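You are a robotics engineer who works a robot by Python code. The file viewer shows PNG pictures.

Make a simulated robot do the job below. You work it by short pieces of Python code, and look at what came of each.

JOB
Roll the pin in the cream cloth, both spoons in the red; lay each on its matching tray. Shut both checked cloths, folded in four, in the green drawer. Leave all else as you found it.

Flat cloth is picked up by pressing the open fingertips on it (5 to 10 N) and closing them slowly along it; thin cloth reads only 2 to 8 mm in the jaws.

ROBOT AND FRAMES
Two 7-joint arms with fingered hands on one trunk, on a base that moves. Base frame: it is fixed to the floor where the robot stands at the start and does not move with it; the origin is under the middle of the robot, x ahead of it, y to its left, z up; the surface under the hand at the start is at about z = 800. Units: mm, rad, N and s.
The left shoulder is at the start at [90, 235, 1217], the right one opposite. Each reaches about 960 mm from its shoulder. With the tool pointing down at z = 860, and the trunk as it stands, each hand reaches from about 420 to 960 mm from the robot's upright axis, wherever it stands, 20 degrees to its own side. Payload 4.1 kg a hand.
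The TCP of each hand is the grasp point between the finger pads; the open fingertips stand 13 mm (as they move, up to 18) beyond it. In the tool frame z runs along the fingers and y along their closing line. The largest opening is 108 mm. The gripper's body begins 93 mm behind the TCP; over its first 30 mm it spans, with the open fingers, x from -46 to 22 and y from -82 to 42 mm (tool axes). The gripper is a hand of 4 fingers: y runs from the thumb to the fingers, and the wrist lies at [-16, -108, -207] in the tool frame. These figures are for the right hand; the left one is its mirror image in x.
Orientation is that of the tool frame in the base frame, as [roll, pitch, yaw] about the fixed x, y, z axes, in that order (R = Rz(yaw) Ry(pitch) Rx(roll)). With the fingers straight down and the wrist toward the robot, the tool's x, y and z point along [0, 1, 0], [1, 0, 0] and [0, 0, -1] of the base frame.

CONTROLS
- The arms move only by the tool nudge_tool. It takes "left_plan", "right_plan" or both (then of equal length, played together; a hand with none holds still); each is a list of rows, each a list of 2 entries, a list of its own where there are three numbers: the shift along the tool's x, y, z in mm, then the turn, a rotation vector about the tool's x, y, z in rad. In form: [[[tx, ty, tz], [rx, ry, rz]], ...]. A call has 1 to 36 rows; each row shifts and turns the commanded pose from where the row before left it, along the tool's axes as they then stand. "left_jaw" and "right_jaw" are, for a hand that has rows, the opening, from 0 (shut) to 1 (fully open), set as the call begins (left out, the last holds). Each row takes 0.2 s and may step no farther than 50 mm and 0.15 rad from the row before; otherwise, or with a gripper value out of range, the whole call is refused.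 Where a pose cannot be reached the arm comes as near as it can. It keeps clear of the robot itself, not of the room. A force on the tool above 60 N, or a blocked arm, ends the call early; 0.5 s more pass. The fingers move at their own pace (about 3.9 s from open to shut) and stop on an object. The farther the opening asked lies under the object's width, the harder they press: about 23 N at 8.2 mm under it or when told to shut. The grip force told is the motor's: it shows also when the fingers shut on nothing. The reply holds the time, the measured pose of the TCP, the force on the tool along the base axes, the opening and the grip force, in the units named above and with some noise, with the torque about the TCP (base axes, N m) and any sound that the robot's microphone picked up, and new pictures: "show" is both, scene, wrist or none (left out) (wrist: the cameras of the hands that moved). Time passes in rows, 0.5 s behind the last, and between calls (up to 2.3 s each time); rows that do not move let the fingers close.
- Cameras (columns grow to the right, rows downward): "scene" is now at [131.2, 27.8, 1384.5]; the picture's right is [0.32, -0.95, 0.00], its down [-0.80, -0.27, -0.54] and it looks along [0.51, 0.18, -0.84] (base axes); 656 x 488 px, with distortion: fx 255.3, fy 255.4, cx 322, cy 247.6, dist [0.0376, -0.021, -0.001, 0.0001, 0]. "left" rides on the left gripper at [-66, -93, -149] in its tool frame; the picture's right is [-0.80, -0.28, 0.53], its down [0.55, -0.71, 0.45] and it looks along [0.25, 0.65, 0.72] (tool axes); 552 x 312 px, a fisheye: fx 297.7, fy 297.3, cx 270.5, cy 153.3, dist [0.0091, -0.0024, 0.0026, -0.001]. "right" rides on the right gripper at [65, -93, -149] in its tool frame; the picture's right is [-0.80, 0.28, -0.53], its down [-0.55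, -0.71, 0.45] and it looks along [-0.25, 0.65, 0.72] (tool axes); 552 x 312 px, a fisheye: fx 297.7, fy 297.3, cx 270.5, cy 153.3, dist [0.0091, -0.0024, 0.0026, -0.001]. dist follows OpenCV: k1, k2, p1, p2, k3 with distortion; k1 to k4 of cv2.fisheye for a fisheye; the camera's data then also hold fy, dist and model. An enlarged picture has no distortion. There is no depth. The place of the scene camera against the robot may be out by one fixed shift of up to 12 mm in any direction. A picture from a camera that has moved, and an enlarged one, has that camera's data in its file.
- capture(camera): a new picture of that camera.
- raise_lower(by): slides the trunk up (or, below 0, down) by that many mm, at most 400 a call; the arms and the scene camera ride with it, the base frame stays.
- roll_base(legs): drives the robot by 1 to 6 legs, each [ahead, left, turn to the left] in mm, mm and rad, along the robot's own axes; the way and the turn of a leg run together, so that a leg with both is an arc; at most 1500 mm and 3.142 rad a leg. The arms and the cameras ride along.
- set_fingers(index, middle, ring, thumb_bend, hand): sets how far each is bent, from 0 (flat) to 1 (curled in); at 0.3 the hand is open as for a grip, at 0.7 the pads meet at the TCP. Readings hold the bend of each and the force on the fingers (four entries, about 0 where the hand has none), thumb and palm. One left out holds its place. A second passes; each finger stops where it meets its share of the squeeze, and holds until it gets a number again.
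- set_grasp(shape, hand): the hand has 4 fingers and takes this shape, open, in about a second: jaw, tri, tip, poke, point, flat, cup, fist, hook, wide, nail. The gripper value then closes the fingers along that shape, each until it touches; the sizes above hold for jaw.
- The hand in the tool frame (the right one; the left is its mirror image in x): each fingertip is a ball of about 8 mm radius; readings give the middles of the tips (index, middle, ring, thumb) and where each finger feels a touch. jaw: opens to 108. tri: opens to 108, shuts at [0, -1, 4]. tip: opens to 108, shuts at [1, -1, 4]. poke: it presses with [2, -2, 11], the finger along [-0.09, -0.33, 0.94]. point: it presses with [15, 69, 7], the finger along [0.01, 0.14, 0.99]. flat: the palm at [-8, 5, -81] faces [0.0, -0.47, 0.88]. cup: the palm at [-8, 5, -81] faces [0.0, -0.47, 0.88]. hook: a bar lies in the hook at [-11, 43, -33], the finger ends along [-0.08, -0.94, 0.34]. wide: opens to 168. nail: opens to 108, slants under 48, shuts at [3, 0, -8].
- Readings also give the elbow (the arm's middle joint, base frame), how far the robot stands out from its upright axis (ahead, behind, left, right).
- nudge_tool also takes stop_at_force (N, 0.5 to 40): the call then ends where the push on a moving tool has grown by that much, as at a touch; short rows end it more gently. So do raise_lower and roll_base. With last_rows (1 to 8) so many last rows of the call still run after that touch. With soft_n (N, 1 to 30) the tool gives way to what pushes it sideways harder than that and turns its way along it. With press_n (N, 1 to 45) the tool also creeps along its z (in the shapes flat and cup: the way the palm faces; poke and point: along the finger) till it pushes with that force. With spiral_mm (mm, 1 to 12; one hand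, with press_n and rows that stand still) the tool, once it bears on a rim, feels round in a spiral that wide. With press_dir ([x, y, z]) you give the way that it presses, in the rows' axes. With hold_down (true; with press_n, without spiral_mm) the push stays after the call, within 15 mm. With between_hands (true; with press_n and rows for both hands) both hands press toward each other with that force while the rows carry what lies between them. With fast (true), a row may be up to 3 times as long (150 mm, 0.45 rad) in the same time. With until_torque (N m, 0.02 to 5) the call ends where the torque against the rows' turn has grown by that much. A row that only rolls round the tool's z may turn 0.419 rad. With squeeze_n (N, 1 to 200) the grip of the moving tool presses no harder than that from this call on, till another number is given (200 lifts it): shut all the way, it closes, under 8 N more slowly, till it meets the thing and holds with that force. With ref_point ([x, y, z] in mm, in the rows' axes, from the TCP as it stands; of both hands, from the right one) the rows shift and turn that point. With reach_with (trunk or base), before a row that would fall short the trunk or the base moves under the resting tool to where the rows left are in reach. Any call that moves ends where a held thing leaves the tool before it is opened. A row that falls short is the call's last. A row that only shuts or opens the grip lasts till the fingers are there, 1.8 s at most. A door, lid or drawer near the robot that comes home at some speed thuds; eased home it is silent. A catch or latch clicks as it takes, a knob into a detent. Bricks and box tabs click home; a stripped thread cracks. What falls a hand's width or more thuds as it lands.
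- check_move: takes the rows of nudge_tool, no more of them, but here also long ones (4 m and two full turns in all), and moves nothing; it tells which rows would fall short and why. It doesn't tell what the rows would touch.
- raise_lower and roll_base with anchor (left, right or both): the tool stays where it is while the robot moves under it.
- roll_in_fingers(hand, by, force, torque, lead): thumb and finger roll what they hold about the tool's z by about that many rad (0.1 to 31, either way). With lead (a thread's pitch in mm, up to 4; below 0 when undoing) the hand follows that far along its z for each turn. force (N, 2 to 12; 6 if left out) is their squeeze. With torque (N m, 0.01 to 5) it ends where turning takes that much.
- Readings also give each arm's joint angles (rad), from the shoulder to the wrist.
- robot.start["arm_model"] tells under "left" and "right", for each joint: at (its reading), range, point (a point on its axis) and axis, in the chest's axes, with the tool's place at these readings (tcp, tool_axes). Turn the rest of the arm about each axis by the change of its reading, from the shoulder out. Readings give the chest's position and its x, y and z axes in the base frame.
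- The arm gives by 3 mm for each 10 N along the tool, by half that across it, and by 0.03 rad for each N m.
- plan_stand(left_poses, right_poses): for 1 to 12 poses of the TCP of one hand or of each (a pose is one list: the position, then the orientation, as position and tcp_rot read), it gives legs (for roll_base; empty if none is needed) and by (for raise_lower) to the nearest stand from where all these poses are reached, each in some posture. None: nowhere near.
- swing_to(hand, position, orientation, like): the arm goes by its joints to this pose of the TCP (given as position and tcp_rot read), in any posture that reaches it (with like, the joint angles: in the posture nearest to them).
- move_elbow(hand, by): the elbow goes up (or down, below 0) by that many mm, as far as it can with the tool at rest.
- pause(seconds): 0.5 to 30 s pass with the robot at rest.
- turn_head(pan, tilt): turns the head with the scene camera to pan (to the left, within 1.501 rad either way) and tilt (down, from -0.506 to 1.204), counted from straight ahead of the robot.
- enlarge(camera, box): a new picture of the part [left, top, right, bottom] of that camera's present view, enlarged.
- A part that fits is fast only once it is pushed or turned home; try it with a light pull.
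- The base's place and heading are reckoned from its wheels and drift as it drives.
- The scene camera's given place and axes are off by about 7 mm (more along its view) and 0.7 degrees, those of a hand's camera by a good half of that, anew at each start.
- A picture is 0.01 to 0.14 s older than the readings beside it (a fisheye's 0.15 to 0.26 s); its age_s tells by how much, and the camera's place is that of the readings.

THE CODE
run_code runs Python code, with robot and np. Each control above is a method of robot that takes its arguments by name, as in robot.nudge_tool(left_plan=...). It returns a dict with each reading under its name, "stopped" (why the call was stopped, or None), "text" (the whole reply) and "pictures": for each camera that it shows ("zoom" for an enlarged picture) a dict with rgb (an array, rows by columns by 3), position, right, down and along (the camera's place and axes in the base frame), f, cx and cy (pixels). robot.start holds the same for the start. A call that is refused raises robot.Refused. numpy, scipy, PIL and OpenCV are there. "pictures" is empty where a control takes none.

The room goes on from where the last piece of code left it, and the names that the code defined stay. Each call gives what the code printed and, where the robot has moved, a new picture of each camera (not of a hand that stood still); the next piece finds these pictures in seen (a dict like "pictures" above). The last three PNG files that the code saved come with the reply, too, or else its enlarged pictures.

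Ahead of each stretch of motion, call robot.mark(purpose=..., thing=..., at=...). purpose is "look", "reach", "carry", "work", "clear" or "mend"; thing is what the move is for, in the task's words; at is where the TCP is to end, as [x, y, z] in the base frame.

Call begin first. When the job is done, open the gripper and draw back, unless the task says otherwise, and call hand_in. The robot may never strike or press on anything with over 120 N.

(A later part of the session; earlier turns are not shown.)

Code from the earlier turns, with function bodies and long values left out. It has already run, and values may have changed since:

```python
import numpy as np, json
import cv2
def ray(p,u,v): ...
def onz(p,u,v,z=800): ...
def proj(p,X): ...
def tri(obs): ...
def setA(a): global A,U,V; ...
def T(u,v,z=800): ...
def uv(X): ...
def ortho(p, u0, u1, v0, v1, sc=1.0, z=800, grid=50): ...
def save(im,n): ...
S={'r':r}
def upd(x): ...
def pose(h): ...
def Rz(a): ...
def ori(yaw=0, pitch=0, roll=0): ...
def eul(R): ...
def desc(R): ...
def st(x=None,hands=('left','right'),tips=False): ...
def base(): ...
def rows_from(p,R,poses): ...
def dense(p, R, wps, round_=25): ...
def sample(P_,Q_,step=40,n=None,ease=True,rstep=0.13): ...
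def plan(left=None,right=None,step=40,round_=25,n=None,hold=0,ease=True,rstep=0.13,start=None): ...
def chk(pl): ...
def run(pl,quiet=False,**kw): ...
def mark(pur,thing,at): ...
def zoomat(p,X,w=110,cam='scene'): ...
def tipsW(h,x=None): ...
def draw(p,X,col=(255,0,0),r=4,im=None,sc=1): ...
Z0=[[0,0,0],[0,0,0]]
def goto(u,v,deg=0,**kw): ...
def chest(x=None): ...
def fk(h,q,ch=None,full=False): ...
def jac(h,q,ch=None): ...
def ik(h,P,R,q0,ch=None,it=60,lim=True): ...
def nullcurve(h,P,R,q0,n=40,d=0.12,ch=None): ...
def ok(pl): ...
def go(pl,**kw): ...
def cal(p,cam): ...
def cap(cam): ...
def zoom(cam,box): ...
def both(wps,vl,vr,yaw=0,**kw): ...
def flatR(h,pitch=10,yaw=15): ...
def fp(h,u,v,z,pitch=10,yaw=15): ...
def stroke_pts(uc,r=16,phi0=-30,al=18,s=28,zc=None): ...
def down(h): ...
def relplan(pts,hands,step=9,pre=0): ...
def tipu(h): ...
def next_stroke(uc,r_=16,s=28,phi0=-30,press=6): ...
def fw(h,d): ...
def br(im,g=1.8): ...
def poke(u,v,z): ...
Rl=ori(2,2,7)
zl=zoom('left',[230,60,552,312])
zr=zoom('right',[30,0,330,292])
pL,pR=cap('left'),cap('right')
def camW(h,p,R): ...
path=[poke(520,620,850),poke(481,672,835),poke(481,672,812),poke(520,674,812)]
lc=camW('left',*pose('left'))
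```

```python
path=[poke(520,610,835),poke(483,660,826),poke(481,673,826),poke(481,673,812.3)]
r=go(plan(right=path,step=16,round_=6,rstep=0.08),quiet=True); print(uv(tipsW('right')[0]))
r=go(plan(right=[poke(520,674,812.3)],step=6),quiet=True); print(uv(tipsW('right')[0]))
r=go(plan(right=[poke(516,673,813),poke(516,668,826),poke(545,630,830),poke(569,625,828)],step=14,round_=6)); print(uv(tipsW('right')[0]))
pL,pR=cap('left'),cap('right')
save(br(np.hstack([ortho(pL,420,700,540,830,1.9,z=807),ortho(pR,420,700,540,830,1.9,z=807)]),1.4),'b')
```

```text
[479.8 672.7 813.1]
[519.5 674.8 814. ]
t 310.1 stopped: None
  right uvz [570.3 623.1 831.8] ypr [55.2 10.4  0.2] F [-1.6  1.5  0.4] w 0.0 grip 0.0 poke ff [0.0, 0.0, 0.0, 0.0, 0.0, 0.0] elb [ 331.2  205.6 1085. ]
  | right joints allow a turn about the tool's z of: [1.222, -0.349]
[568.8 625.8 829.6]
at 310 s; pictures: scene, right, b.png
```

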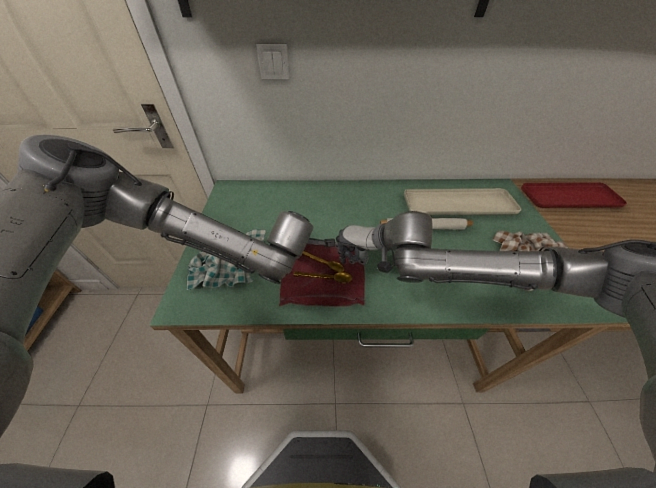

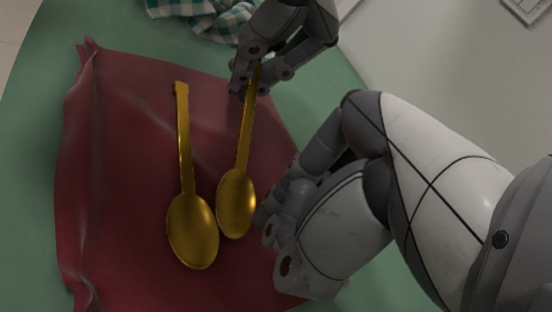

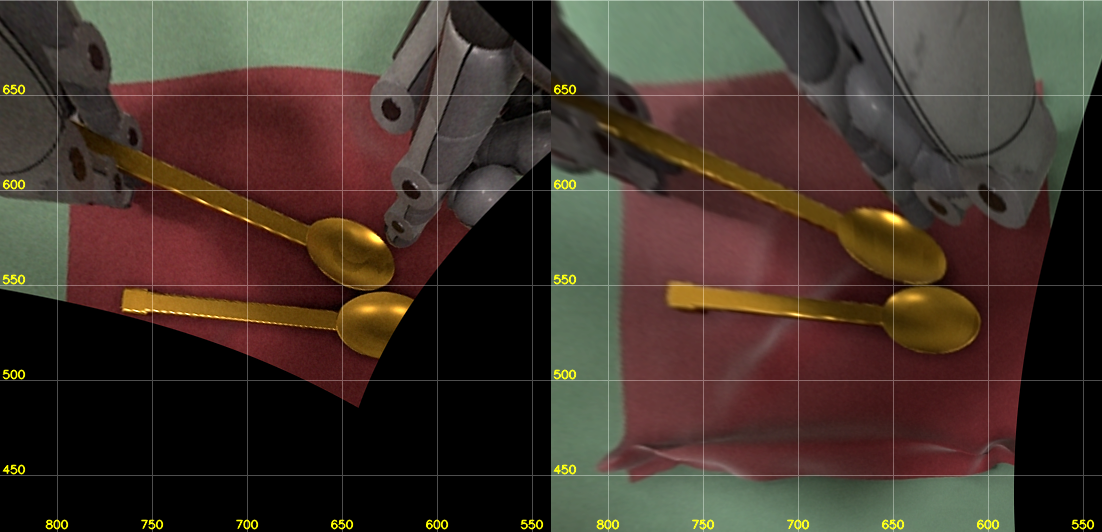

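```python
r=go(plan(right=[poke(563.5,631,824),poke(563.5,631,812.5)],step=5,round_=3)); print(uv(tipsW('right')[0]))
r=go(plan(left=[(T(598,763,824),ori(-12,2,6))],n=6),left_jaw=0.28,squeeze_n=200)
z1=zoom('left',[220,140,360,280]); pR=cap('right'); z2=zoomat(pR,T(598,765,826),w=110,cam='right')
save(np.hstack([br(draw(z1,tipsW('left')),1.6)[:552],cv2.resize(br(draw(z2,tipsW('left')),1.6),None,fx=1,fy=1)[:552]]) if z2['rgb'].shape[0]>=552 else br(draw(z1,tipsW('left')),1.6),'a')
print(z2['rgb'].shape); save(br(draw(z2,tipsW('left')),1.6),'b')
```

```text
t 311.8 stopped: None
  right uvz [564.2 629.  818. ] ypr [55.2 10.1  0. ] F [-1.6 -0.3  5.4] w 0.0 grip 0.0 poke ff [5.1, 0.0, 0.1, 0.0, 0.0, 0.1] elb [ 330.   210.5 1073. ]
  | right joints allow a turn about the tool's z of: [1.222, -0.524]
[561.4 630.3 814.9]
t 313.4 stopped: None
  left uvz [597.2 763.1 824.6] ypr [-11.9   2.3   6.1] F [-0.7  2.1  0.9] w 31.7 grip 0.0 jaw ff [0.1, 0.1, 0.0, 0.0, 0.0, 0.0] elb [ 415.5 1071.5 1197. ]
  | left joints allow a turn about the tool's z of: [6.283, -1.745]
(552, 552, 3)
at 313 s; pictures: scene, right, left, a.png, b.png
```

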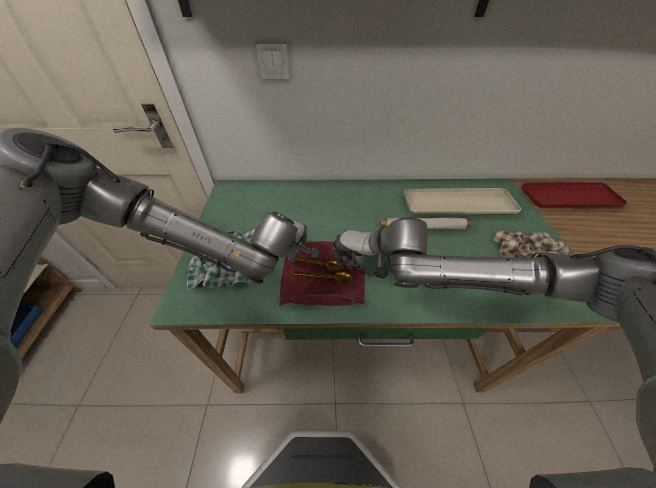

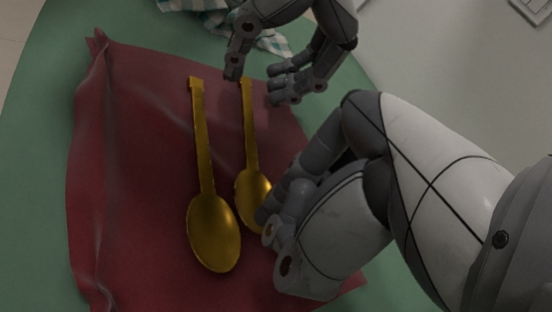

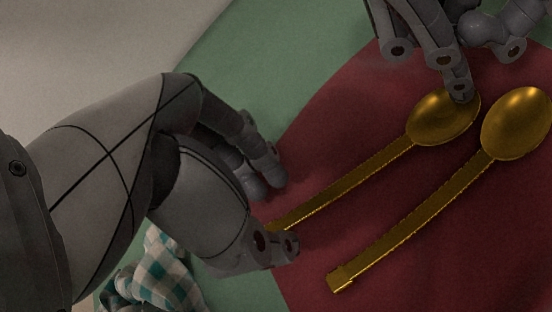

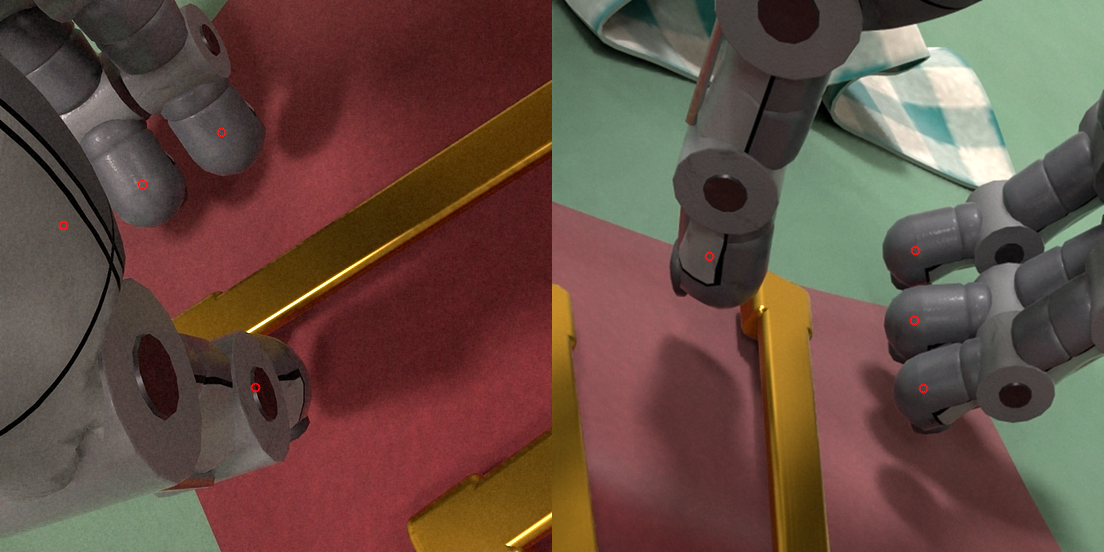

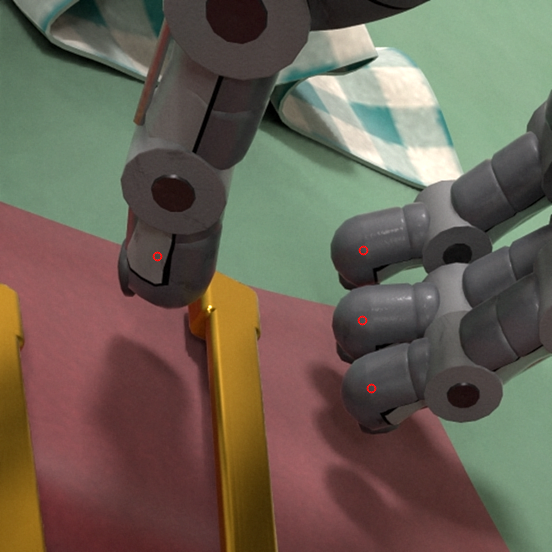

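```python
print('block inner top far corner',uv(tri([(z1,219,293),(z2,259,332)])[0]))
print('index',uv(tri([(z1,226,135),(z2,382,392)])[0]),'middle',uv(tri([(z1,146,186),(z2,368,321)])[0]),'thumb',uv(tri([(z1,264,385),(z2,172,263)])[0]))
print(np.array([uv(a) for a in tipsW('left')]))
pL,pR=cap('left'),cap('right')
print('neck',uv(tri([(pL,410,140),(pR,253,169)])[0]),'B block far corner',uv(tri([(z1,477,478),(z2,24,342)])[0]))
```

```text
block inner top far corner [603.1 771.1 809.9]
index [619.3 749.6 820.2] middle [621.7 767.5 823. ] thumb [574.8 767.4 821.4]
[[618.5 750.2 820.4]
 [621.7 768.1 822.9]
 [624.5 784.3 828.2]
 [574.4 769.5 820.6]]
neck [573.2 674.9 808.8] B block far corner [547.9 751.2 808. ]
at 313 s; pictures: none, as the robot has not moved
```

```python
za=zoom('left',[395,55,505,165]); zb_=zoom('right',[200,150,310,260])
save(np.hstack([br(draw(za,tipsW('right')[:1]),1.6),br(draw(zb_,tipsW('right')[:1]),1.6)]),'a')
save(br(np.hstack([ortho(pL,500,640,580,800,2.5,z=809,grid=20),ortho(pR,500,640,580,800,2.5,z=809,grid=20)]),1.4),'b')
```

```text
at 313 s; pictures: a.png, b.png
```

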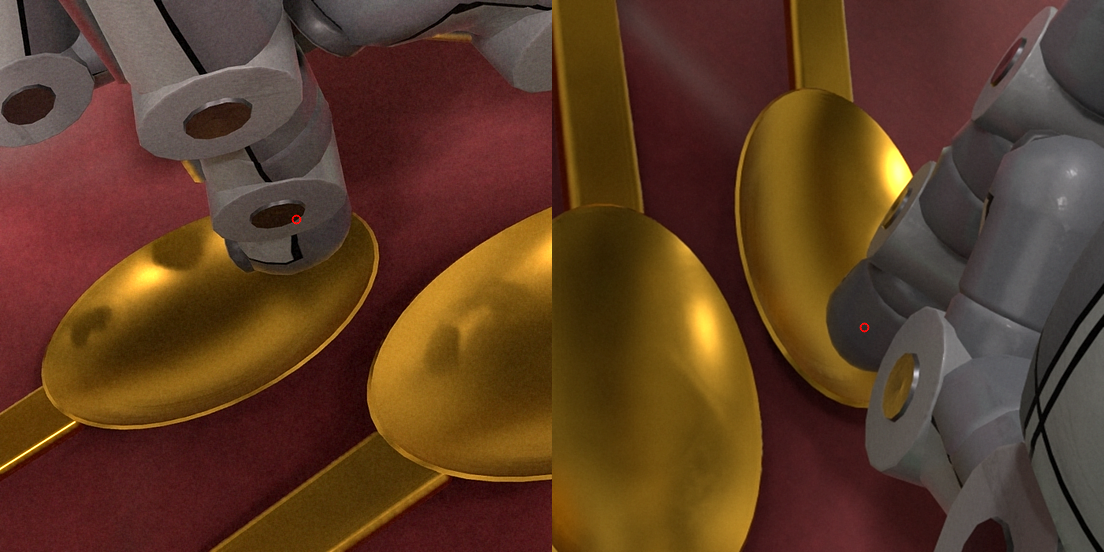

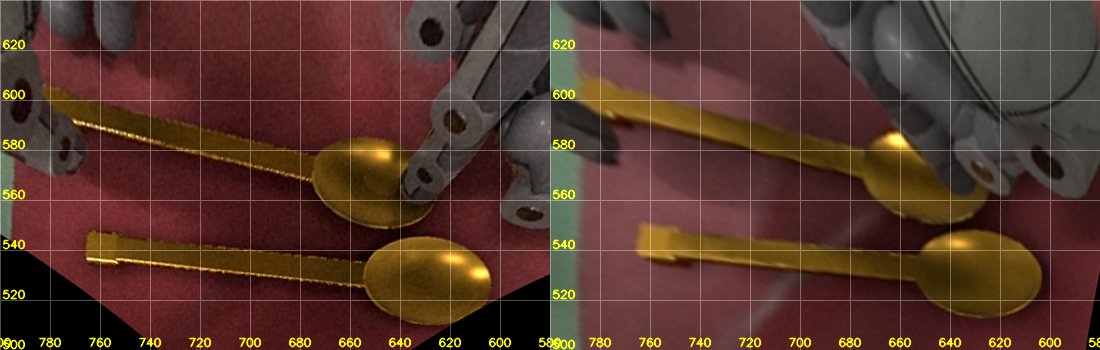

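```python
r=go(plan(right=[poke(563.5,631,820),poke(563.3,626.5,820),poke(563.3,626.5,812)],step=4,round_=2),quiet=True); print(uv(tipsW('right')[0]),S['r']['right_finger forces'])
z1=zoom('left',[220,140,360,280]); pR=cap('right'); z2=zoomat(pR,T(598,765,826),w=110,cam='right')
save(np.hstack([br(draw(z1,tipsW('left')),1.6),br(draw(z2,tipsW('left')),1.6)]),'a')
```

```text
[561.7 625.8 813.1] [5.2, 0.1, 0.0, 0.1, 0.0, 0.0]
at 315 s; pictures: scene, right, a.png
```

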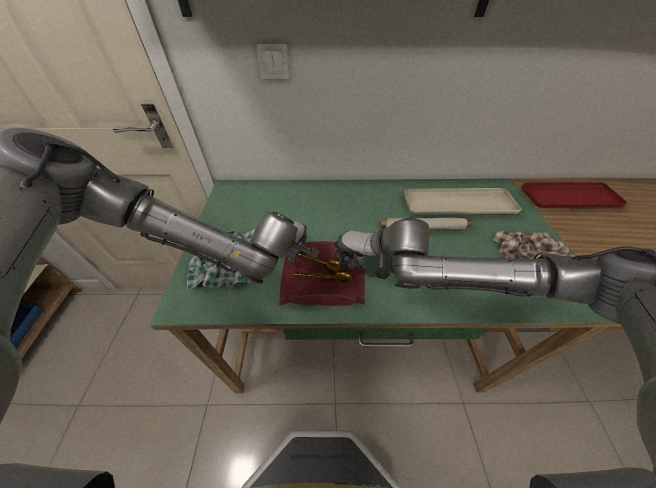

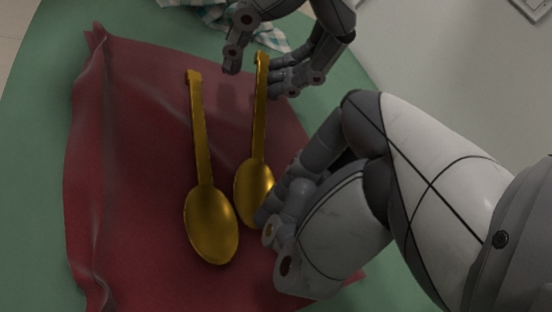

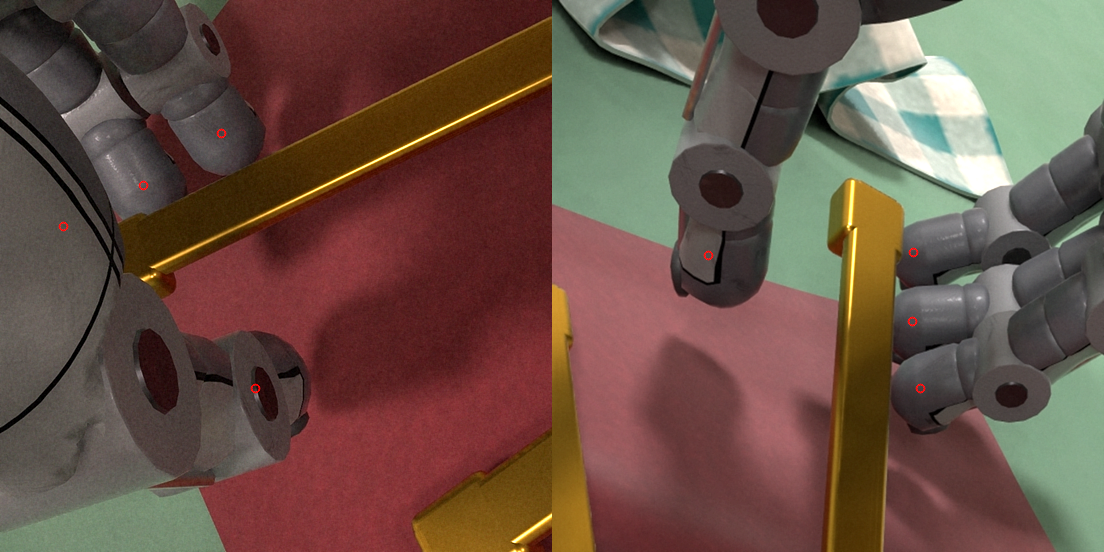

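```python
c1=uv(tri([(z1,148,213),(z2,348,256)])[0]); c2=uv(tri([(z1,153,273),(z2,298,230)])[0])
print('far',c1,'near',c2)
print('index',uv(tri([(z1,226,135),(z2,380,392)])[0]),'middle',uv(tri([(z1,146,186),(z2,368,321)])[0]),'thumb',uv(tri([(z1,264,385),(z2,172,263)])[0]))
pL,pR=cap('left'),cap('right')
za=zoom('left',[385,65,495,175]); zb_=zoom('right',[200,120,310,230]); save(np.hstack([br(za['rgb'],1.6),br(zb_['rgb'],1.6)]),'a')
```

```text
far [603.2 763.  837.8] near [594.4 768.1 836.2]
index [619.3 749.5 820.3] middle [621.6 767.3 823.5] thumb [575.  767.4 821.2]
at 315 s; pictures: a.png
```

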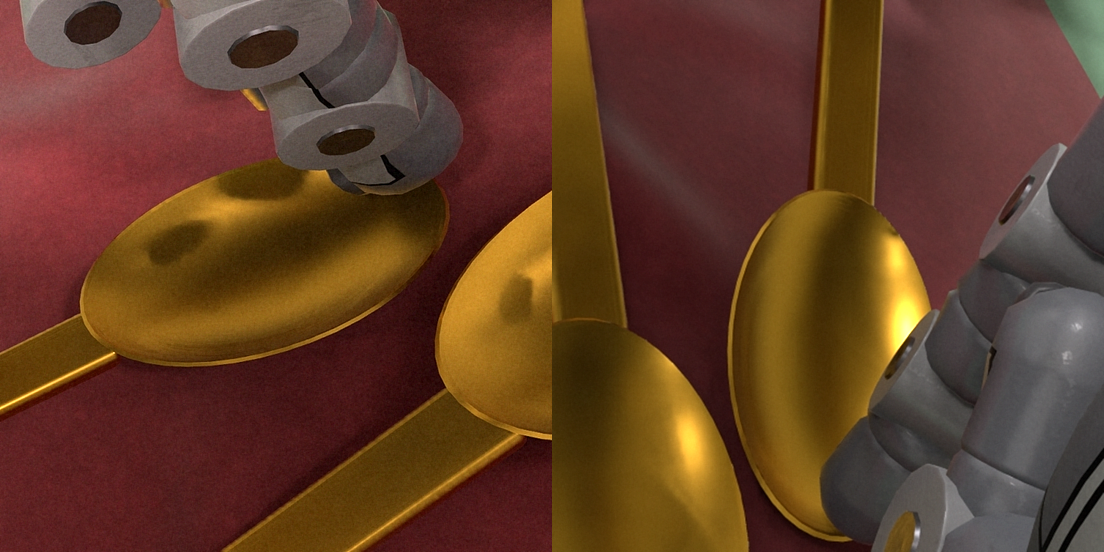

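```python
Nk=uv(tri([(za,95,335),(zb_,293,192)])[0]); Bk=(c1+c2)/2+np.array([-0.5,0.7,0]); d=Bk-Nk
yaw=-np.degrees(np.arctan2(d[0],d[1])); roll=np.degrees(np.arctan2(d[2],np.hypot(d[0],d[1]))); print(Nk,yaw,roll)
Rl=ori(yaw,1.5,roll)
G=T(*Bk)+Rl[:,0]*2+Rl[:,2]*3.8       # where the ball centres should be
Pl=G-Rl@np.array([0,-0.7,3.4]); print(uv(Pl))
mark('reach','second spoon',Pl)
r=go(plan(left=[(Pl,Rl)],step=6,rstep=0.05,hold=1)); print(np.array([uv(a) for a in tipsW('left')]))
r=run({'left_plan':[Z0]*7},left_jaw=0,squeeze_n=9); st(None,['left'],True)
z1=zoom('left',[220,140,360,280]); pR=cap('right'); z2=zoomat(pR,T(598,765,834),w=100,cam='right')
save(np.hstack([br(draw(z1,tipsW('left')),1.6),br(draw(z2,tipsW('left')),1.6)]),'a')
```

```text
[573.7 672.  815.6] -14.646052888017763 12.366580838189604
[599.5 768.1 837.1]
t 316.5 stopped: None
  left uvz [599.5 768.  837.2] ypr [-14.6   1.4  12.4] F [-0.1  0.7  0.6] w 31.9 grip 0.1 jaw ff [0.0, 0.0, 0.0, 0.0, 0.0, 0.0] elb [ 423.  1055.2 1219. ]
  | left joints allow a turn about the tool's z of: [1.222, -1.745]
[[620.2 754.7 831.8]
 [624.1 772.1 836.2]
 [627.5 787.5 843.3]
 [577.  775.8 833.8]]
t 319.6 stopped: None
  left uvz [599.7 768.3 837.1] ypr [-14.5   1.4  12.3] F [0.1 1.6 0.8] w 7.3 grip 9.3 jaw ff [4.5, 4.3, 0.0, 0.0, 8.7, 0.1] elb [ 423.  1055.2 1219. ]
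  | left joints allow a turn about the tool's z of: [1.222, -1.745]
t 319.6 stopped: None
  left uvz [599.7 768.3 837.1] ypr [-14.5   1.4  12.3] F [0.1 1.6 0.8] w 7.3 grip 9.3 jaw ff [4.5, 4.3, 0.0, 0.0, 8.7, 0.1] elb [ 423.  1055.2 1219. ]
    tips [[-7.8, 8.4, 3.9], [9.2, 10.6, 3.8], [27.2, 3.5, 0.0], [0.7, -15.1, 2.7]] q [1.473, 0.719, -1.984, 1.979, 0.473, -1.122, 1.759] bend [0.69, 0.68, 0.71, 0.65]
  | left joints allow a turn about the tool's z of: [1.222, -1.745]
at 320 s; pictures: scene, left, a.png
```

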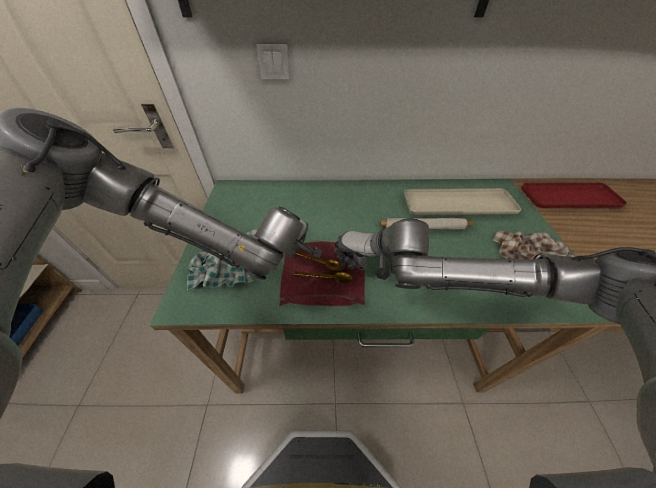

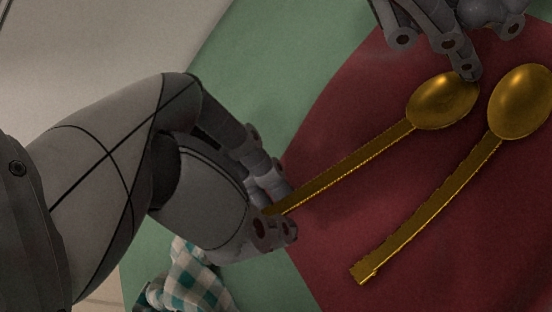

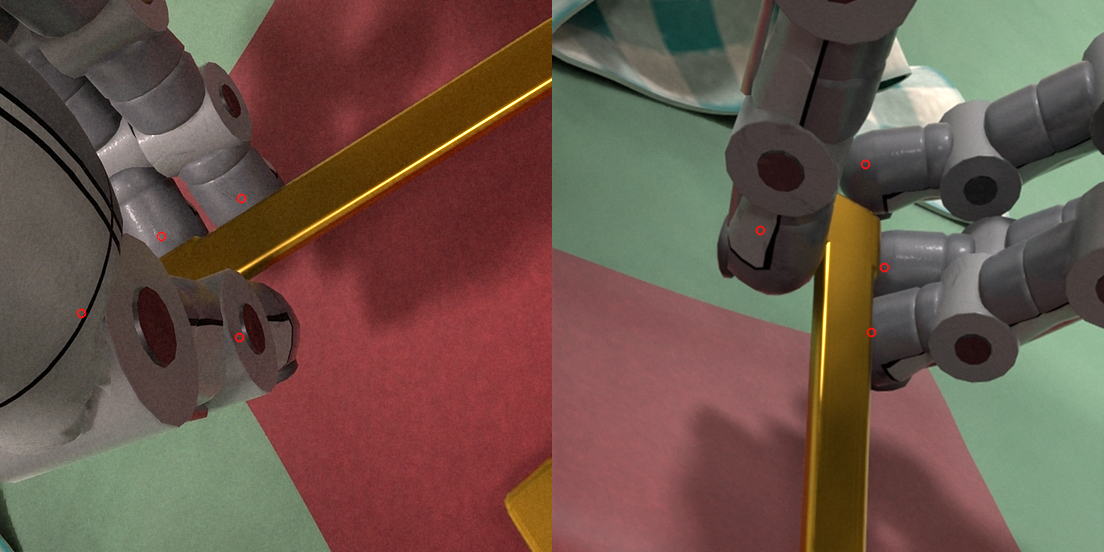

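```python
mark('carry','second spoon',T(541,754,822))
r=go(plan(right=[poke(563,626,826),poke(545,570,850)],step=12,round_=8),quiet=True)
r=go(plan(left=[(T(596,766,842),ori(-13,1.5,-2))],step=8,rstep=0.05,hold=1),squeeze_n=11,left_jaw=0); st(None,['left'],True)
pL,pR=cap('left'),cap('right')
zl=zoom('left',[330,20,552,200]); zr=zoom('right',[110,0,330,260]); save(br(zl['rgb'],1.5),'a'); save(br(zr['rgb'],1.5),'b')
```

```text
t 323.8 stopped: None
  left uvz [596.6 766.  842.6] ypr [-12.8   1.6  -2.1] F [-0.4  0.9  1.9] w 7.2 grip 11.0 jaw ff [5.0, 5.1, 0.0, 0.1, 10.1, 0.0] elb [ 400.7 1103.3 1208. ]
  | left joints allow a turn about the tool's z of: [6.283, -1.745]
t 323.8 stopped: None
  left uvz [596.6 766.  842.6] ypr [-12.8   1.6  -2.1] F [-0.4  0.9  1.9] w 7.2 grip 11.0 jaw ff [5.0, 5.1, 0.0, 0.1, 10.1, 0.0] elb [ 400.7 1103.3 1208. ]
    tips [[-8.3, 8.9, 4.3], [9.7, 11.6, 5.4], [27.2, 3.5, 0.0], [0.7, -15.1, 2.7]] q [1.395, 0.841, -1.911, 1.997, 0.4, -0.915, 1.843] bend [0.69, 0.67, 0.71, 0.65]
  | left joints allow a turn about the tool's z of: [6.283, -1.745]
at 324 s; pictures: scene, right, left, a.png, b.png
```

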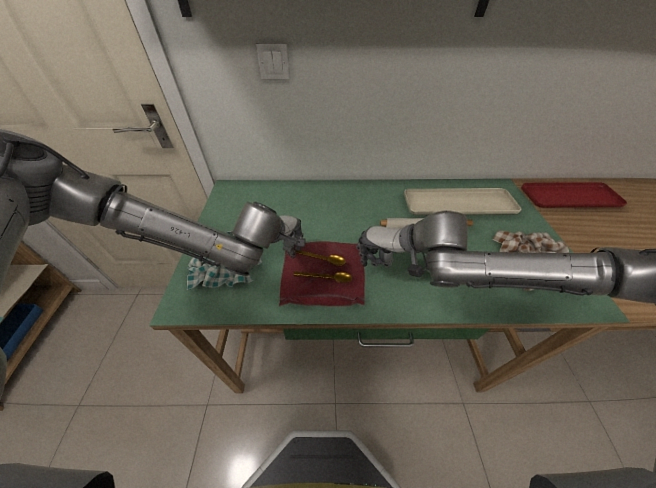

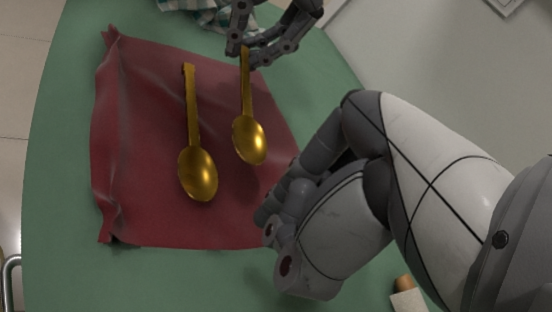

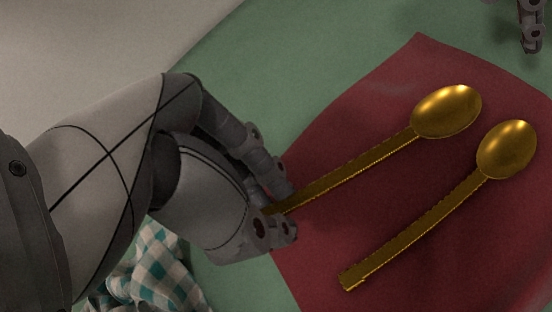

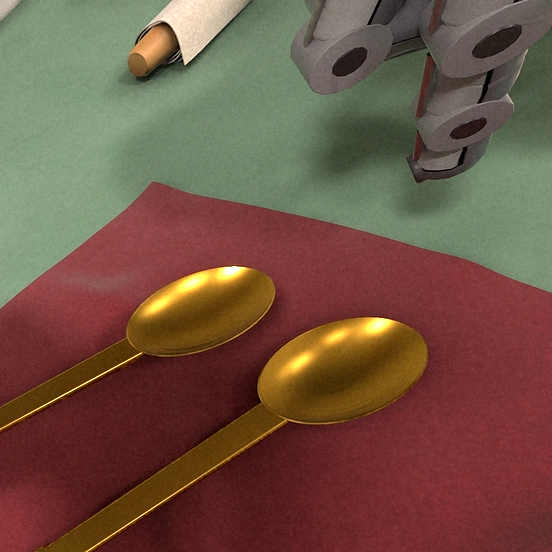

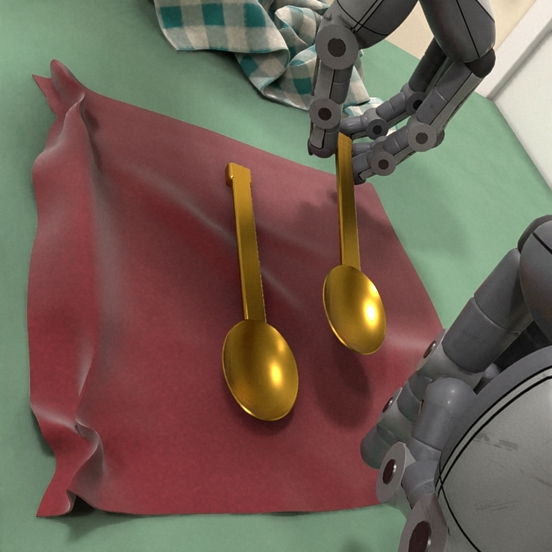

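```python
Ab=tri([(zl,201,311),(zr,354,309)])[0]; Bb=tri([(zl,343,371),(zr,260,369)])[0]; Be=tri([(pL,341,282),(zr,238,164)])[0]
print('A bowl',uv(Ab),'B bowl',uv(Bb),'B end',uv(Be),'B end by left',uv(onz(pL,341,282,809.5)),'B bowl by left',uv(onz(zl,343,371,809.5)))
p,R=pose('left'); a_t=R.T@(Ab-p); print('A bowl in tool',a_t)
```

```text
A bowl [566.5 644.4 837.2] B bowl [528.1 626.4 810. ] B end [543.  763.8 811.2] B end by left [543.2 764.1 809.5] B bowl by left [526.5 627.  809.5]
A bowl in tool [-125.    -2.6    9.9]
at 324 s; pictures: none, as the robot has not moved
```

```python
Rl=ori(-6.4,1.5,-4.8)
r=go(plan(left=[(T(560,753,840),Rl),(T(544,750.5,834),Rl),(T(544,750.5,821.5),Rl)],step=8,round_=6,rstep=0.05,hold=1))
zl=zoom('left',[380,50,510,170]); zr=zoom('right',[150,110,260,220]); zr2=zoom('right',[150,15,240,105]); save(np.hstack([br(zl['rgb'][:500],1.5),br(zr['rgb'][:500],1.5)]),'a'); save(np.hstack([br(zr2['rgb'],1.5),br(zoom('left',[230,160,330,260])['rgb'],1.5)]),'b')
```

```text
t 326.5 stopped: None
  left uvz [543.5 750.6 821.6] ypr [-6.5  1.5 -4.7] F [-0.2  1.3  1.6] w 7.0 grip 11.1 jaw ff [4.6, 5.6, 0.0, 0.0, 10.2, 0.0] elb [ 397.1 1101.6 1171. ]
  | left joints allow a turn about the tool's z of: [6.283, -1.571]
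at 326 s; pictures: scene, left, a.png, b.png
```

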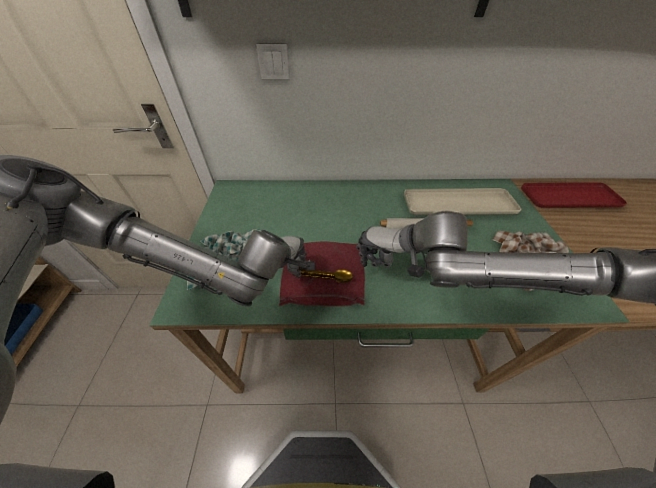

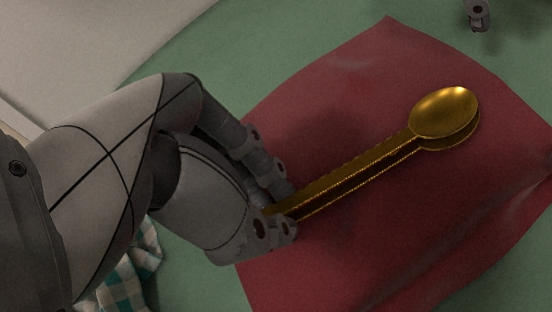

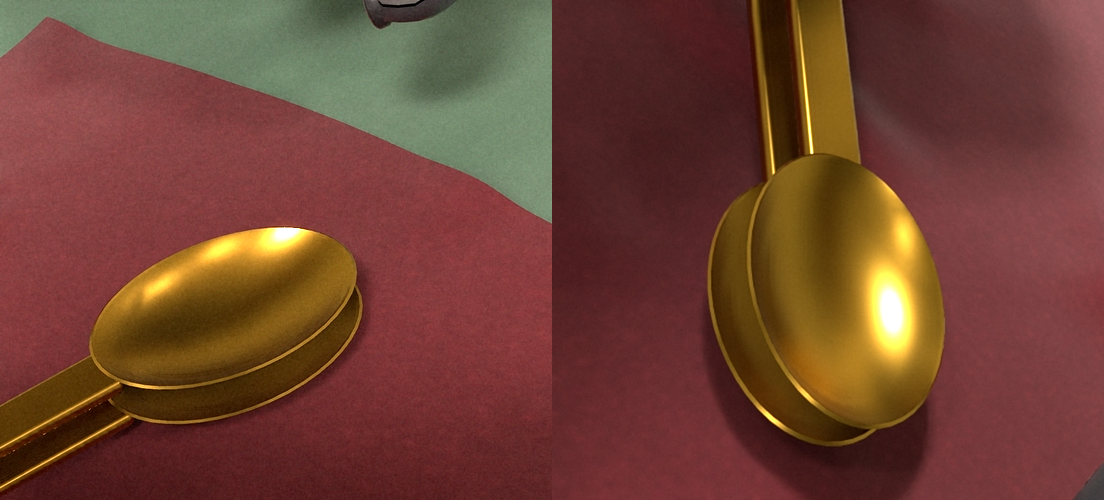

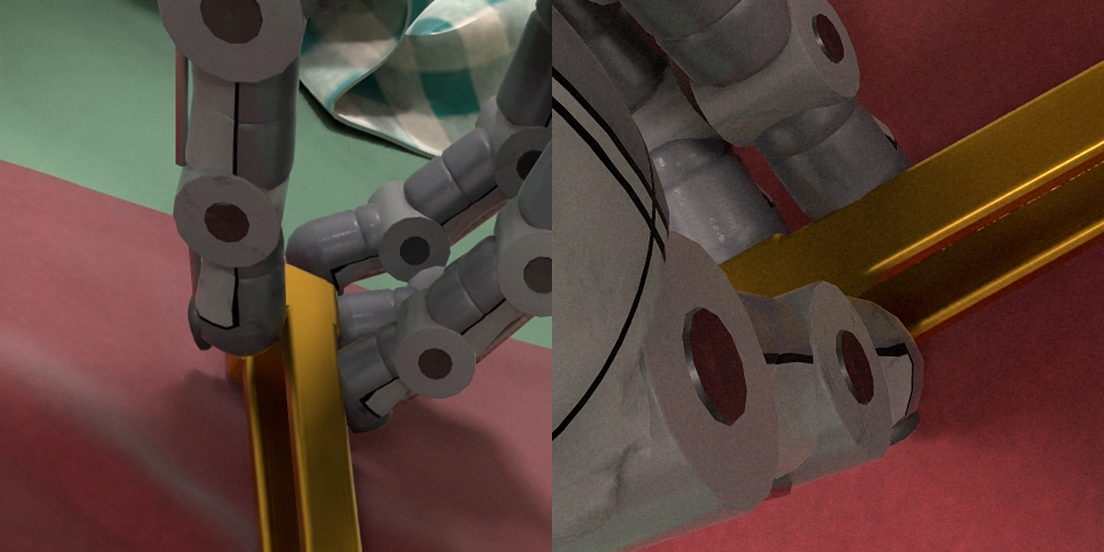

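```python
u1=uv(tri([(zl,120,384),(zr,258,153)])[0]); l1=uv(tri([(zl,130,416),(zr,218,173)])[0]); print(u1,l1,u1-l1)
zl2=zoom('left',[230,160,330,260])
for nm,(a,b) in dict(up=((zl2,330,266),(zr2,297,420)),low=((zl2,400,320),(zr2,254,440))).items():
    z=u1[2] if nm=='up' else l1[2]; print(nm,uv(onz(*a,z)),uv(onz(*b,z)))
```

```text
[529.  652.2 818.2] [525.6 653.2 810.3] [ 3.4 -1.1  7.9]
up [537.7 741.8 818.2] [539.5 725.3 818.2]
low [531.1 739.  810.3] [534.7 726.3 810.3]
at 326 s; pictures: 579_zoom.png
```

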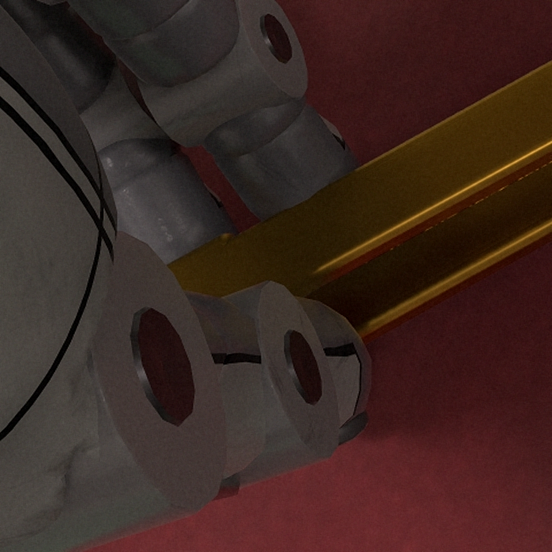

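```python
r=go(plan(left=[(T(541,751,820.5),Rl),(T(541,751,817.8),Rl)],step=2,round_=2,hold=1),quiet=True)
i1=br(zoom('right',[150,110,260,220])['rgb'],1.5)
mark('clear','second spoon',T(520,765,850))
r=run({'left_plan':[Z0]*4},left_jaw=0.26,squeeze_n=200,quiet=True)
r=go(plan(left=[(T(541,751,842),ori(-6,2,-3)),(T(470,772,850),ori(-5,3))],step=16,round_=10))
pL,pR=cap('left'),cap('right')
save(np.hstack([i1,br(zoom('right',[110,20,350,260])['rgb'],1.5)]),'a')
save(br(np.hstack([ortho(pL,410,690,540,830,1.9,z=804),ortho(pR,410,690,540,830,1.9,z=804)]),1.4),'b')
```

```text
t 331.8 stopped: None
  left uvz [470.  772.5 849.9] ypr [-5.3  3.  -0.3] F [-1.5  0.7 -0.2] w 29.2 grip 0.0 jaw ff [0.0, 0.1, 0.1, 0.1, 0.0, 0.0] elb [ 391.2 1114.3 1177. ]
  | left joints allow a turn about the tool's z of: [5.061, -1.047]
at 332 s; pictures: scene, left, a.png, b.png
```

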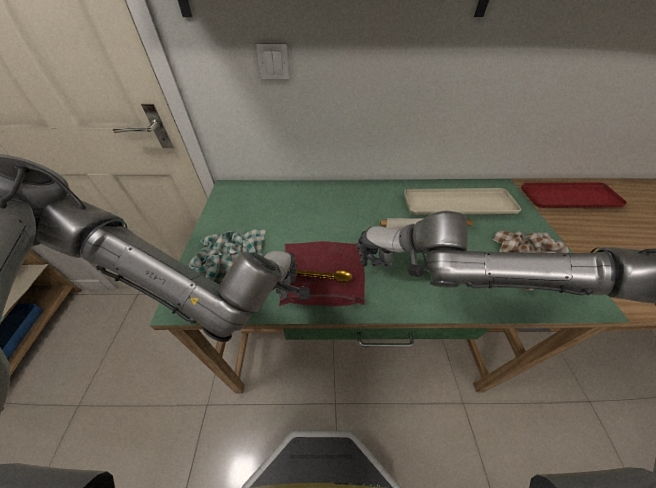

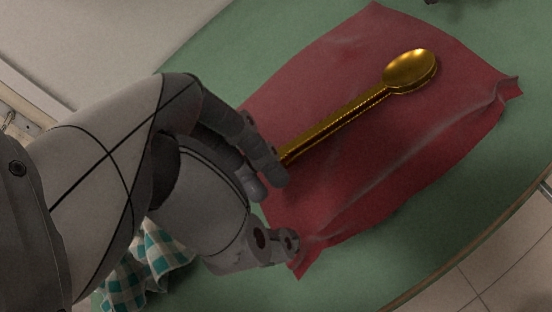

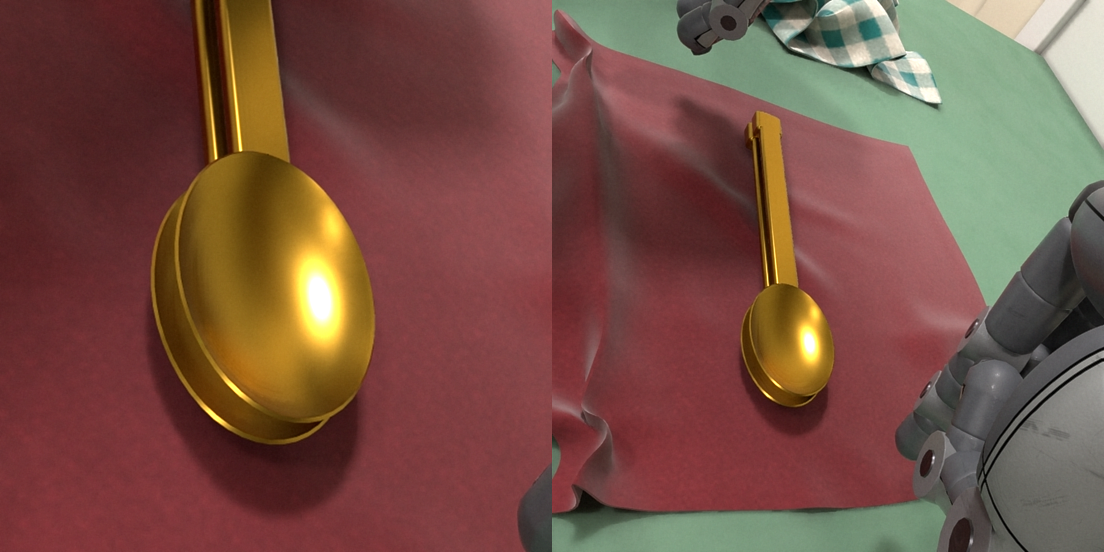

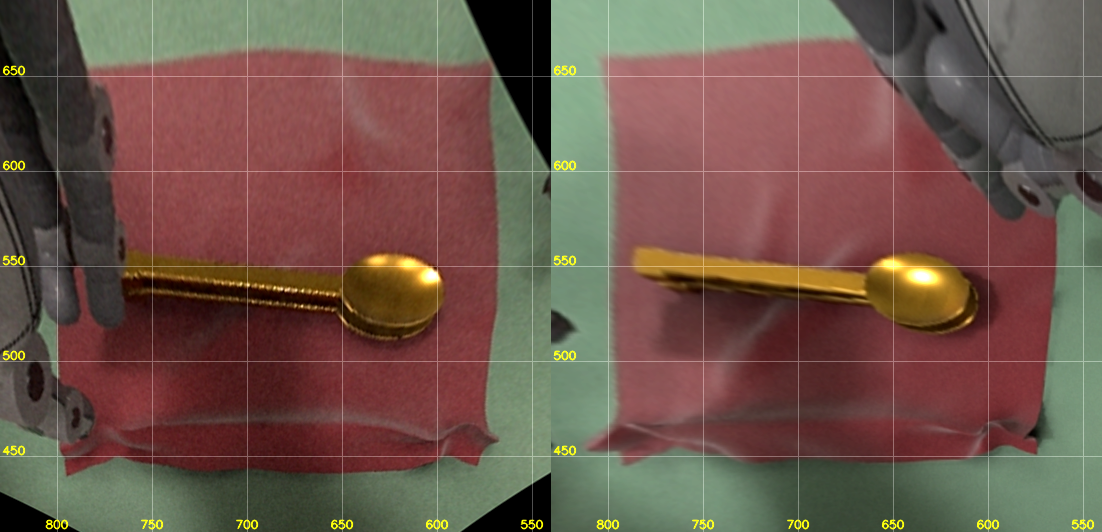

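```python
mark('reach','red cloth',T(461,592,813))
r=upd(robot.set_grasp(shape='jaw',hand='right'))
r=go(plan(left=[(T(460,778,828),ori(-5,3))],right=[(T(490,585,852),ori(20,4)),(T(461,593,828),ori(5,3))],step=20,n=13),left_jaw=0.25,right_jaw=0.25,quiet=True)
r=go(plan(left=[(T(460,778,812.5),ori(-5,3))],right=[(T(461,593,812.5),ori(5,3))],step=8),quiet=True)
mark('work','red cloth',T(468,593,813))
r=run({'left_plan':[Z0]*3,'right_plan':[Z0]*3},press_n=7)
r=run({h+'_plan':[fw(h,2.0)]*5+[Z0]*4 for h in('left','right')},press_n=7,left_jaw=0,right_jaw=0,squeeze_n=12); st(None,tips=True)
r=go(plan(left=[(T(474,778,828),ori(-5,0))],right=[(T(474,593,828),ori(5,0))],step=8),quiet=True)
def pinchview(n='a'):
    save(np.vstack([np.hstack([br(zoom('left',[200,140,360,300])['rgb']),br(zoom('right',[180,130,340,290])['rgb'])]),np.hstack([br(zoom('right',[0,0,150,150])['rgb']),br(zoom('left',[402,0,552,150])['rgb'])])]),n)
pinchview()
```

```text
t 337.5 stopped: None
  left uvz [459.9 777.3 814.8] ypr [-4.8  3.2 -0.3] F [-0.8  1.1  8.2] w 27.0 grip 0.1 jaw ff [0.0, 0.0, 0.0, 0.0, 5.8, 0.0] elb [ 386.3 1113.1 1148. ]
  right uvz [460.9 592.9 814.2] ypr [ 5.1  2.7 -0.1] F [-1.4  0.4  8. ] w 27.6 grip 0.1 jaw ff [0.0, 0.0, 0.0, 0.0, 8.5, 0.0] elb [275.8 237.2 973. ]
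  | left joints allow a turn about the tool's z of: [5.411, -1.047]
  | right joints allow a turn about the tool's z of: [0.524, -1.571]
t 339.8 stopped: None
  left uvz [469.8 777.7 814.8] ypr [-4.8  3.3 -0.2] F [-2.7  2.4  8. ] w 0.0 grip 12.0 jaw ff [0.0, 0.0, 0.1, 0.0, 4.3, 0.0] elb [ 385.8 1114.  1150. ]
  right uvz [470.  592.9 815. ] ypr [ 5.1  2.8 -0.1] F [-3.5  0.6  4.6] w 0.0 grip 12.0 jaw ff [0.0, 0.0, 0.0, 0.0, 5.6, 0.1] elb [279.4 238.8 976. ]
  | left joints allow a turn about the tool's z of: [5.585, -1.047]
  | right joints allow a turn about the tool's z of: [0.524, -1.571]
t 339.8 stopped: None
  left uvz [469.8 777.7 814.8] ypr [-4.8  3.3 -0.2] F [-2.7  2.4  8. ] w 0.0 grip 12.0 jaw ff [0.0, 0.0, 0.1, 0.0, 4.3, 0.0] elb [ 385.8 1114.  1150. ]
    tips [[-8.5, 3.4, 4.8], [9.9, 3.2, 6.3], [27.8, -0.6, -0.1], [-1.1, -8.0, 3.6]] q [1.232, 0.82, -1.965, 2.295, 0.169, -1.372, 2.087] bend [0.7, 0.71, 0.72, 0.7]
  right uvz [470.  592.9 815. ] ypr [ 5.1  2.8 -0.1] F [-3.5  0.6  4.6] w 0.0 grip 12.0 jaw ff [0.0, 0.0, 0.0, 0.0, 5.6, 0.1] elb [279.4 238.8 976. ]
    tips [[9.6, 1.3, 4.2], [-10.5, 1.2, 5.2], [-26.2, 0.0, 0.4], [-0.1, -10.2, 4.6]] q [0.632, 0.719, -1.286, 2.271, 0.093, -1.569, 1.457] bend [0.71, 0.71, 0.72, 0.7]
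  | left joints allow a turn about the tool's z of: [5.585, -1.047]
  | right joints allow a turn about the tool's z of: [0.524, -1.571]
at 341 s; pictures: scene, right, left, a.png
```

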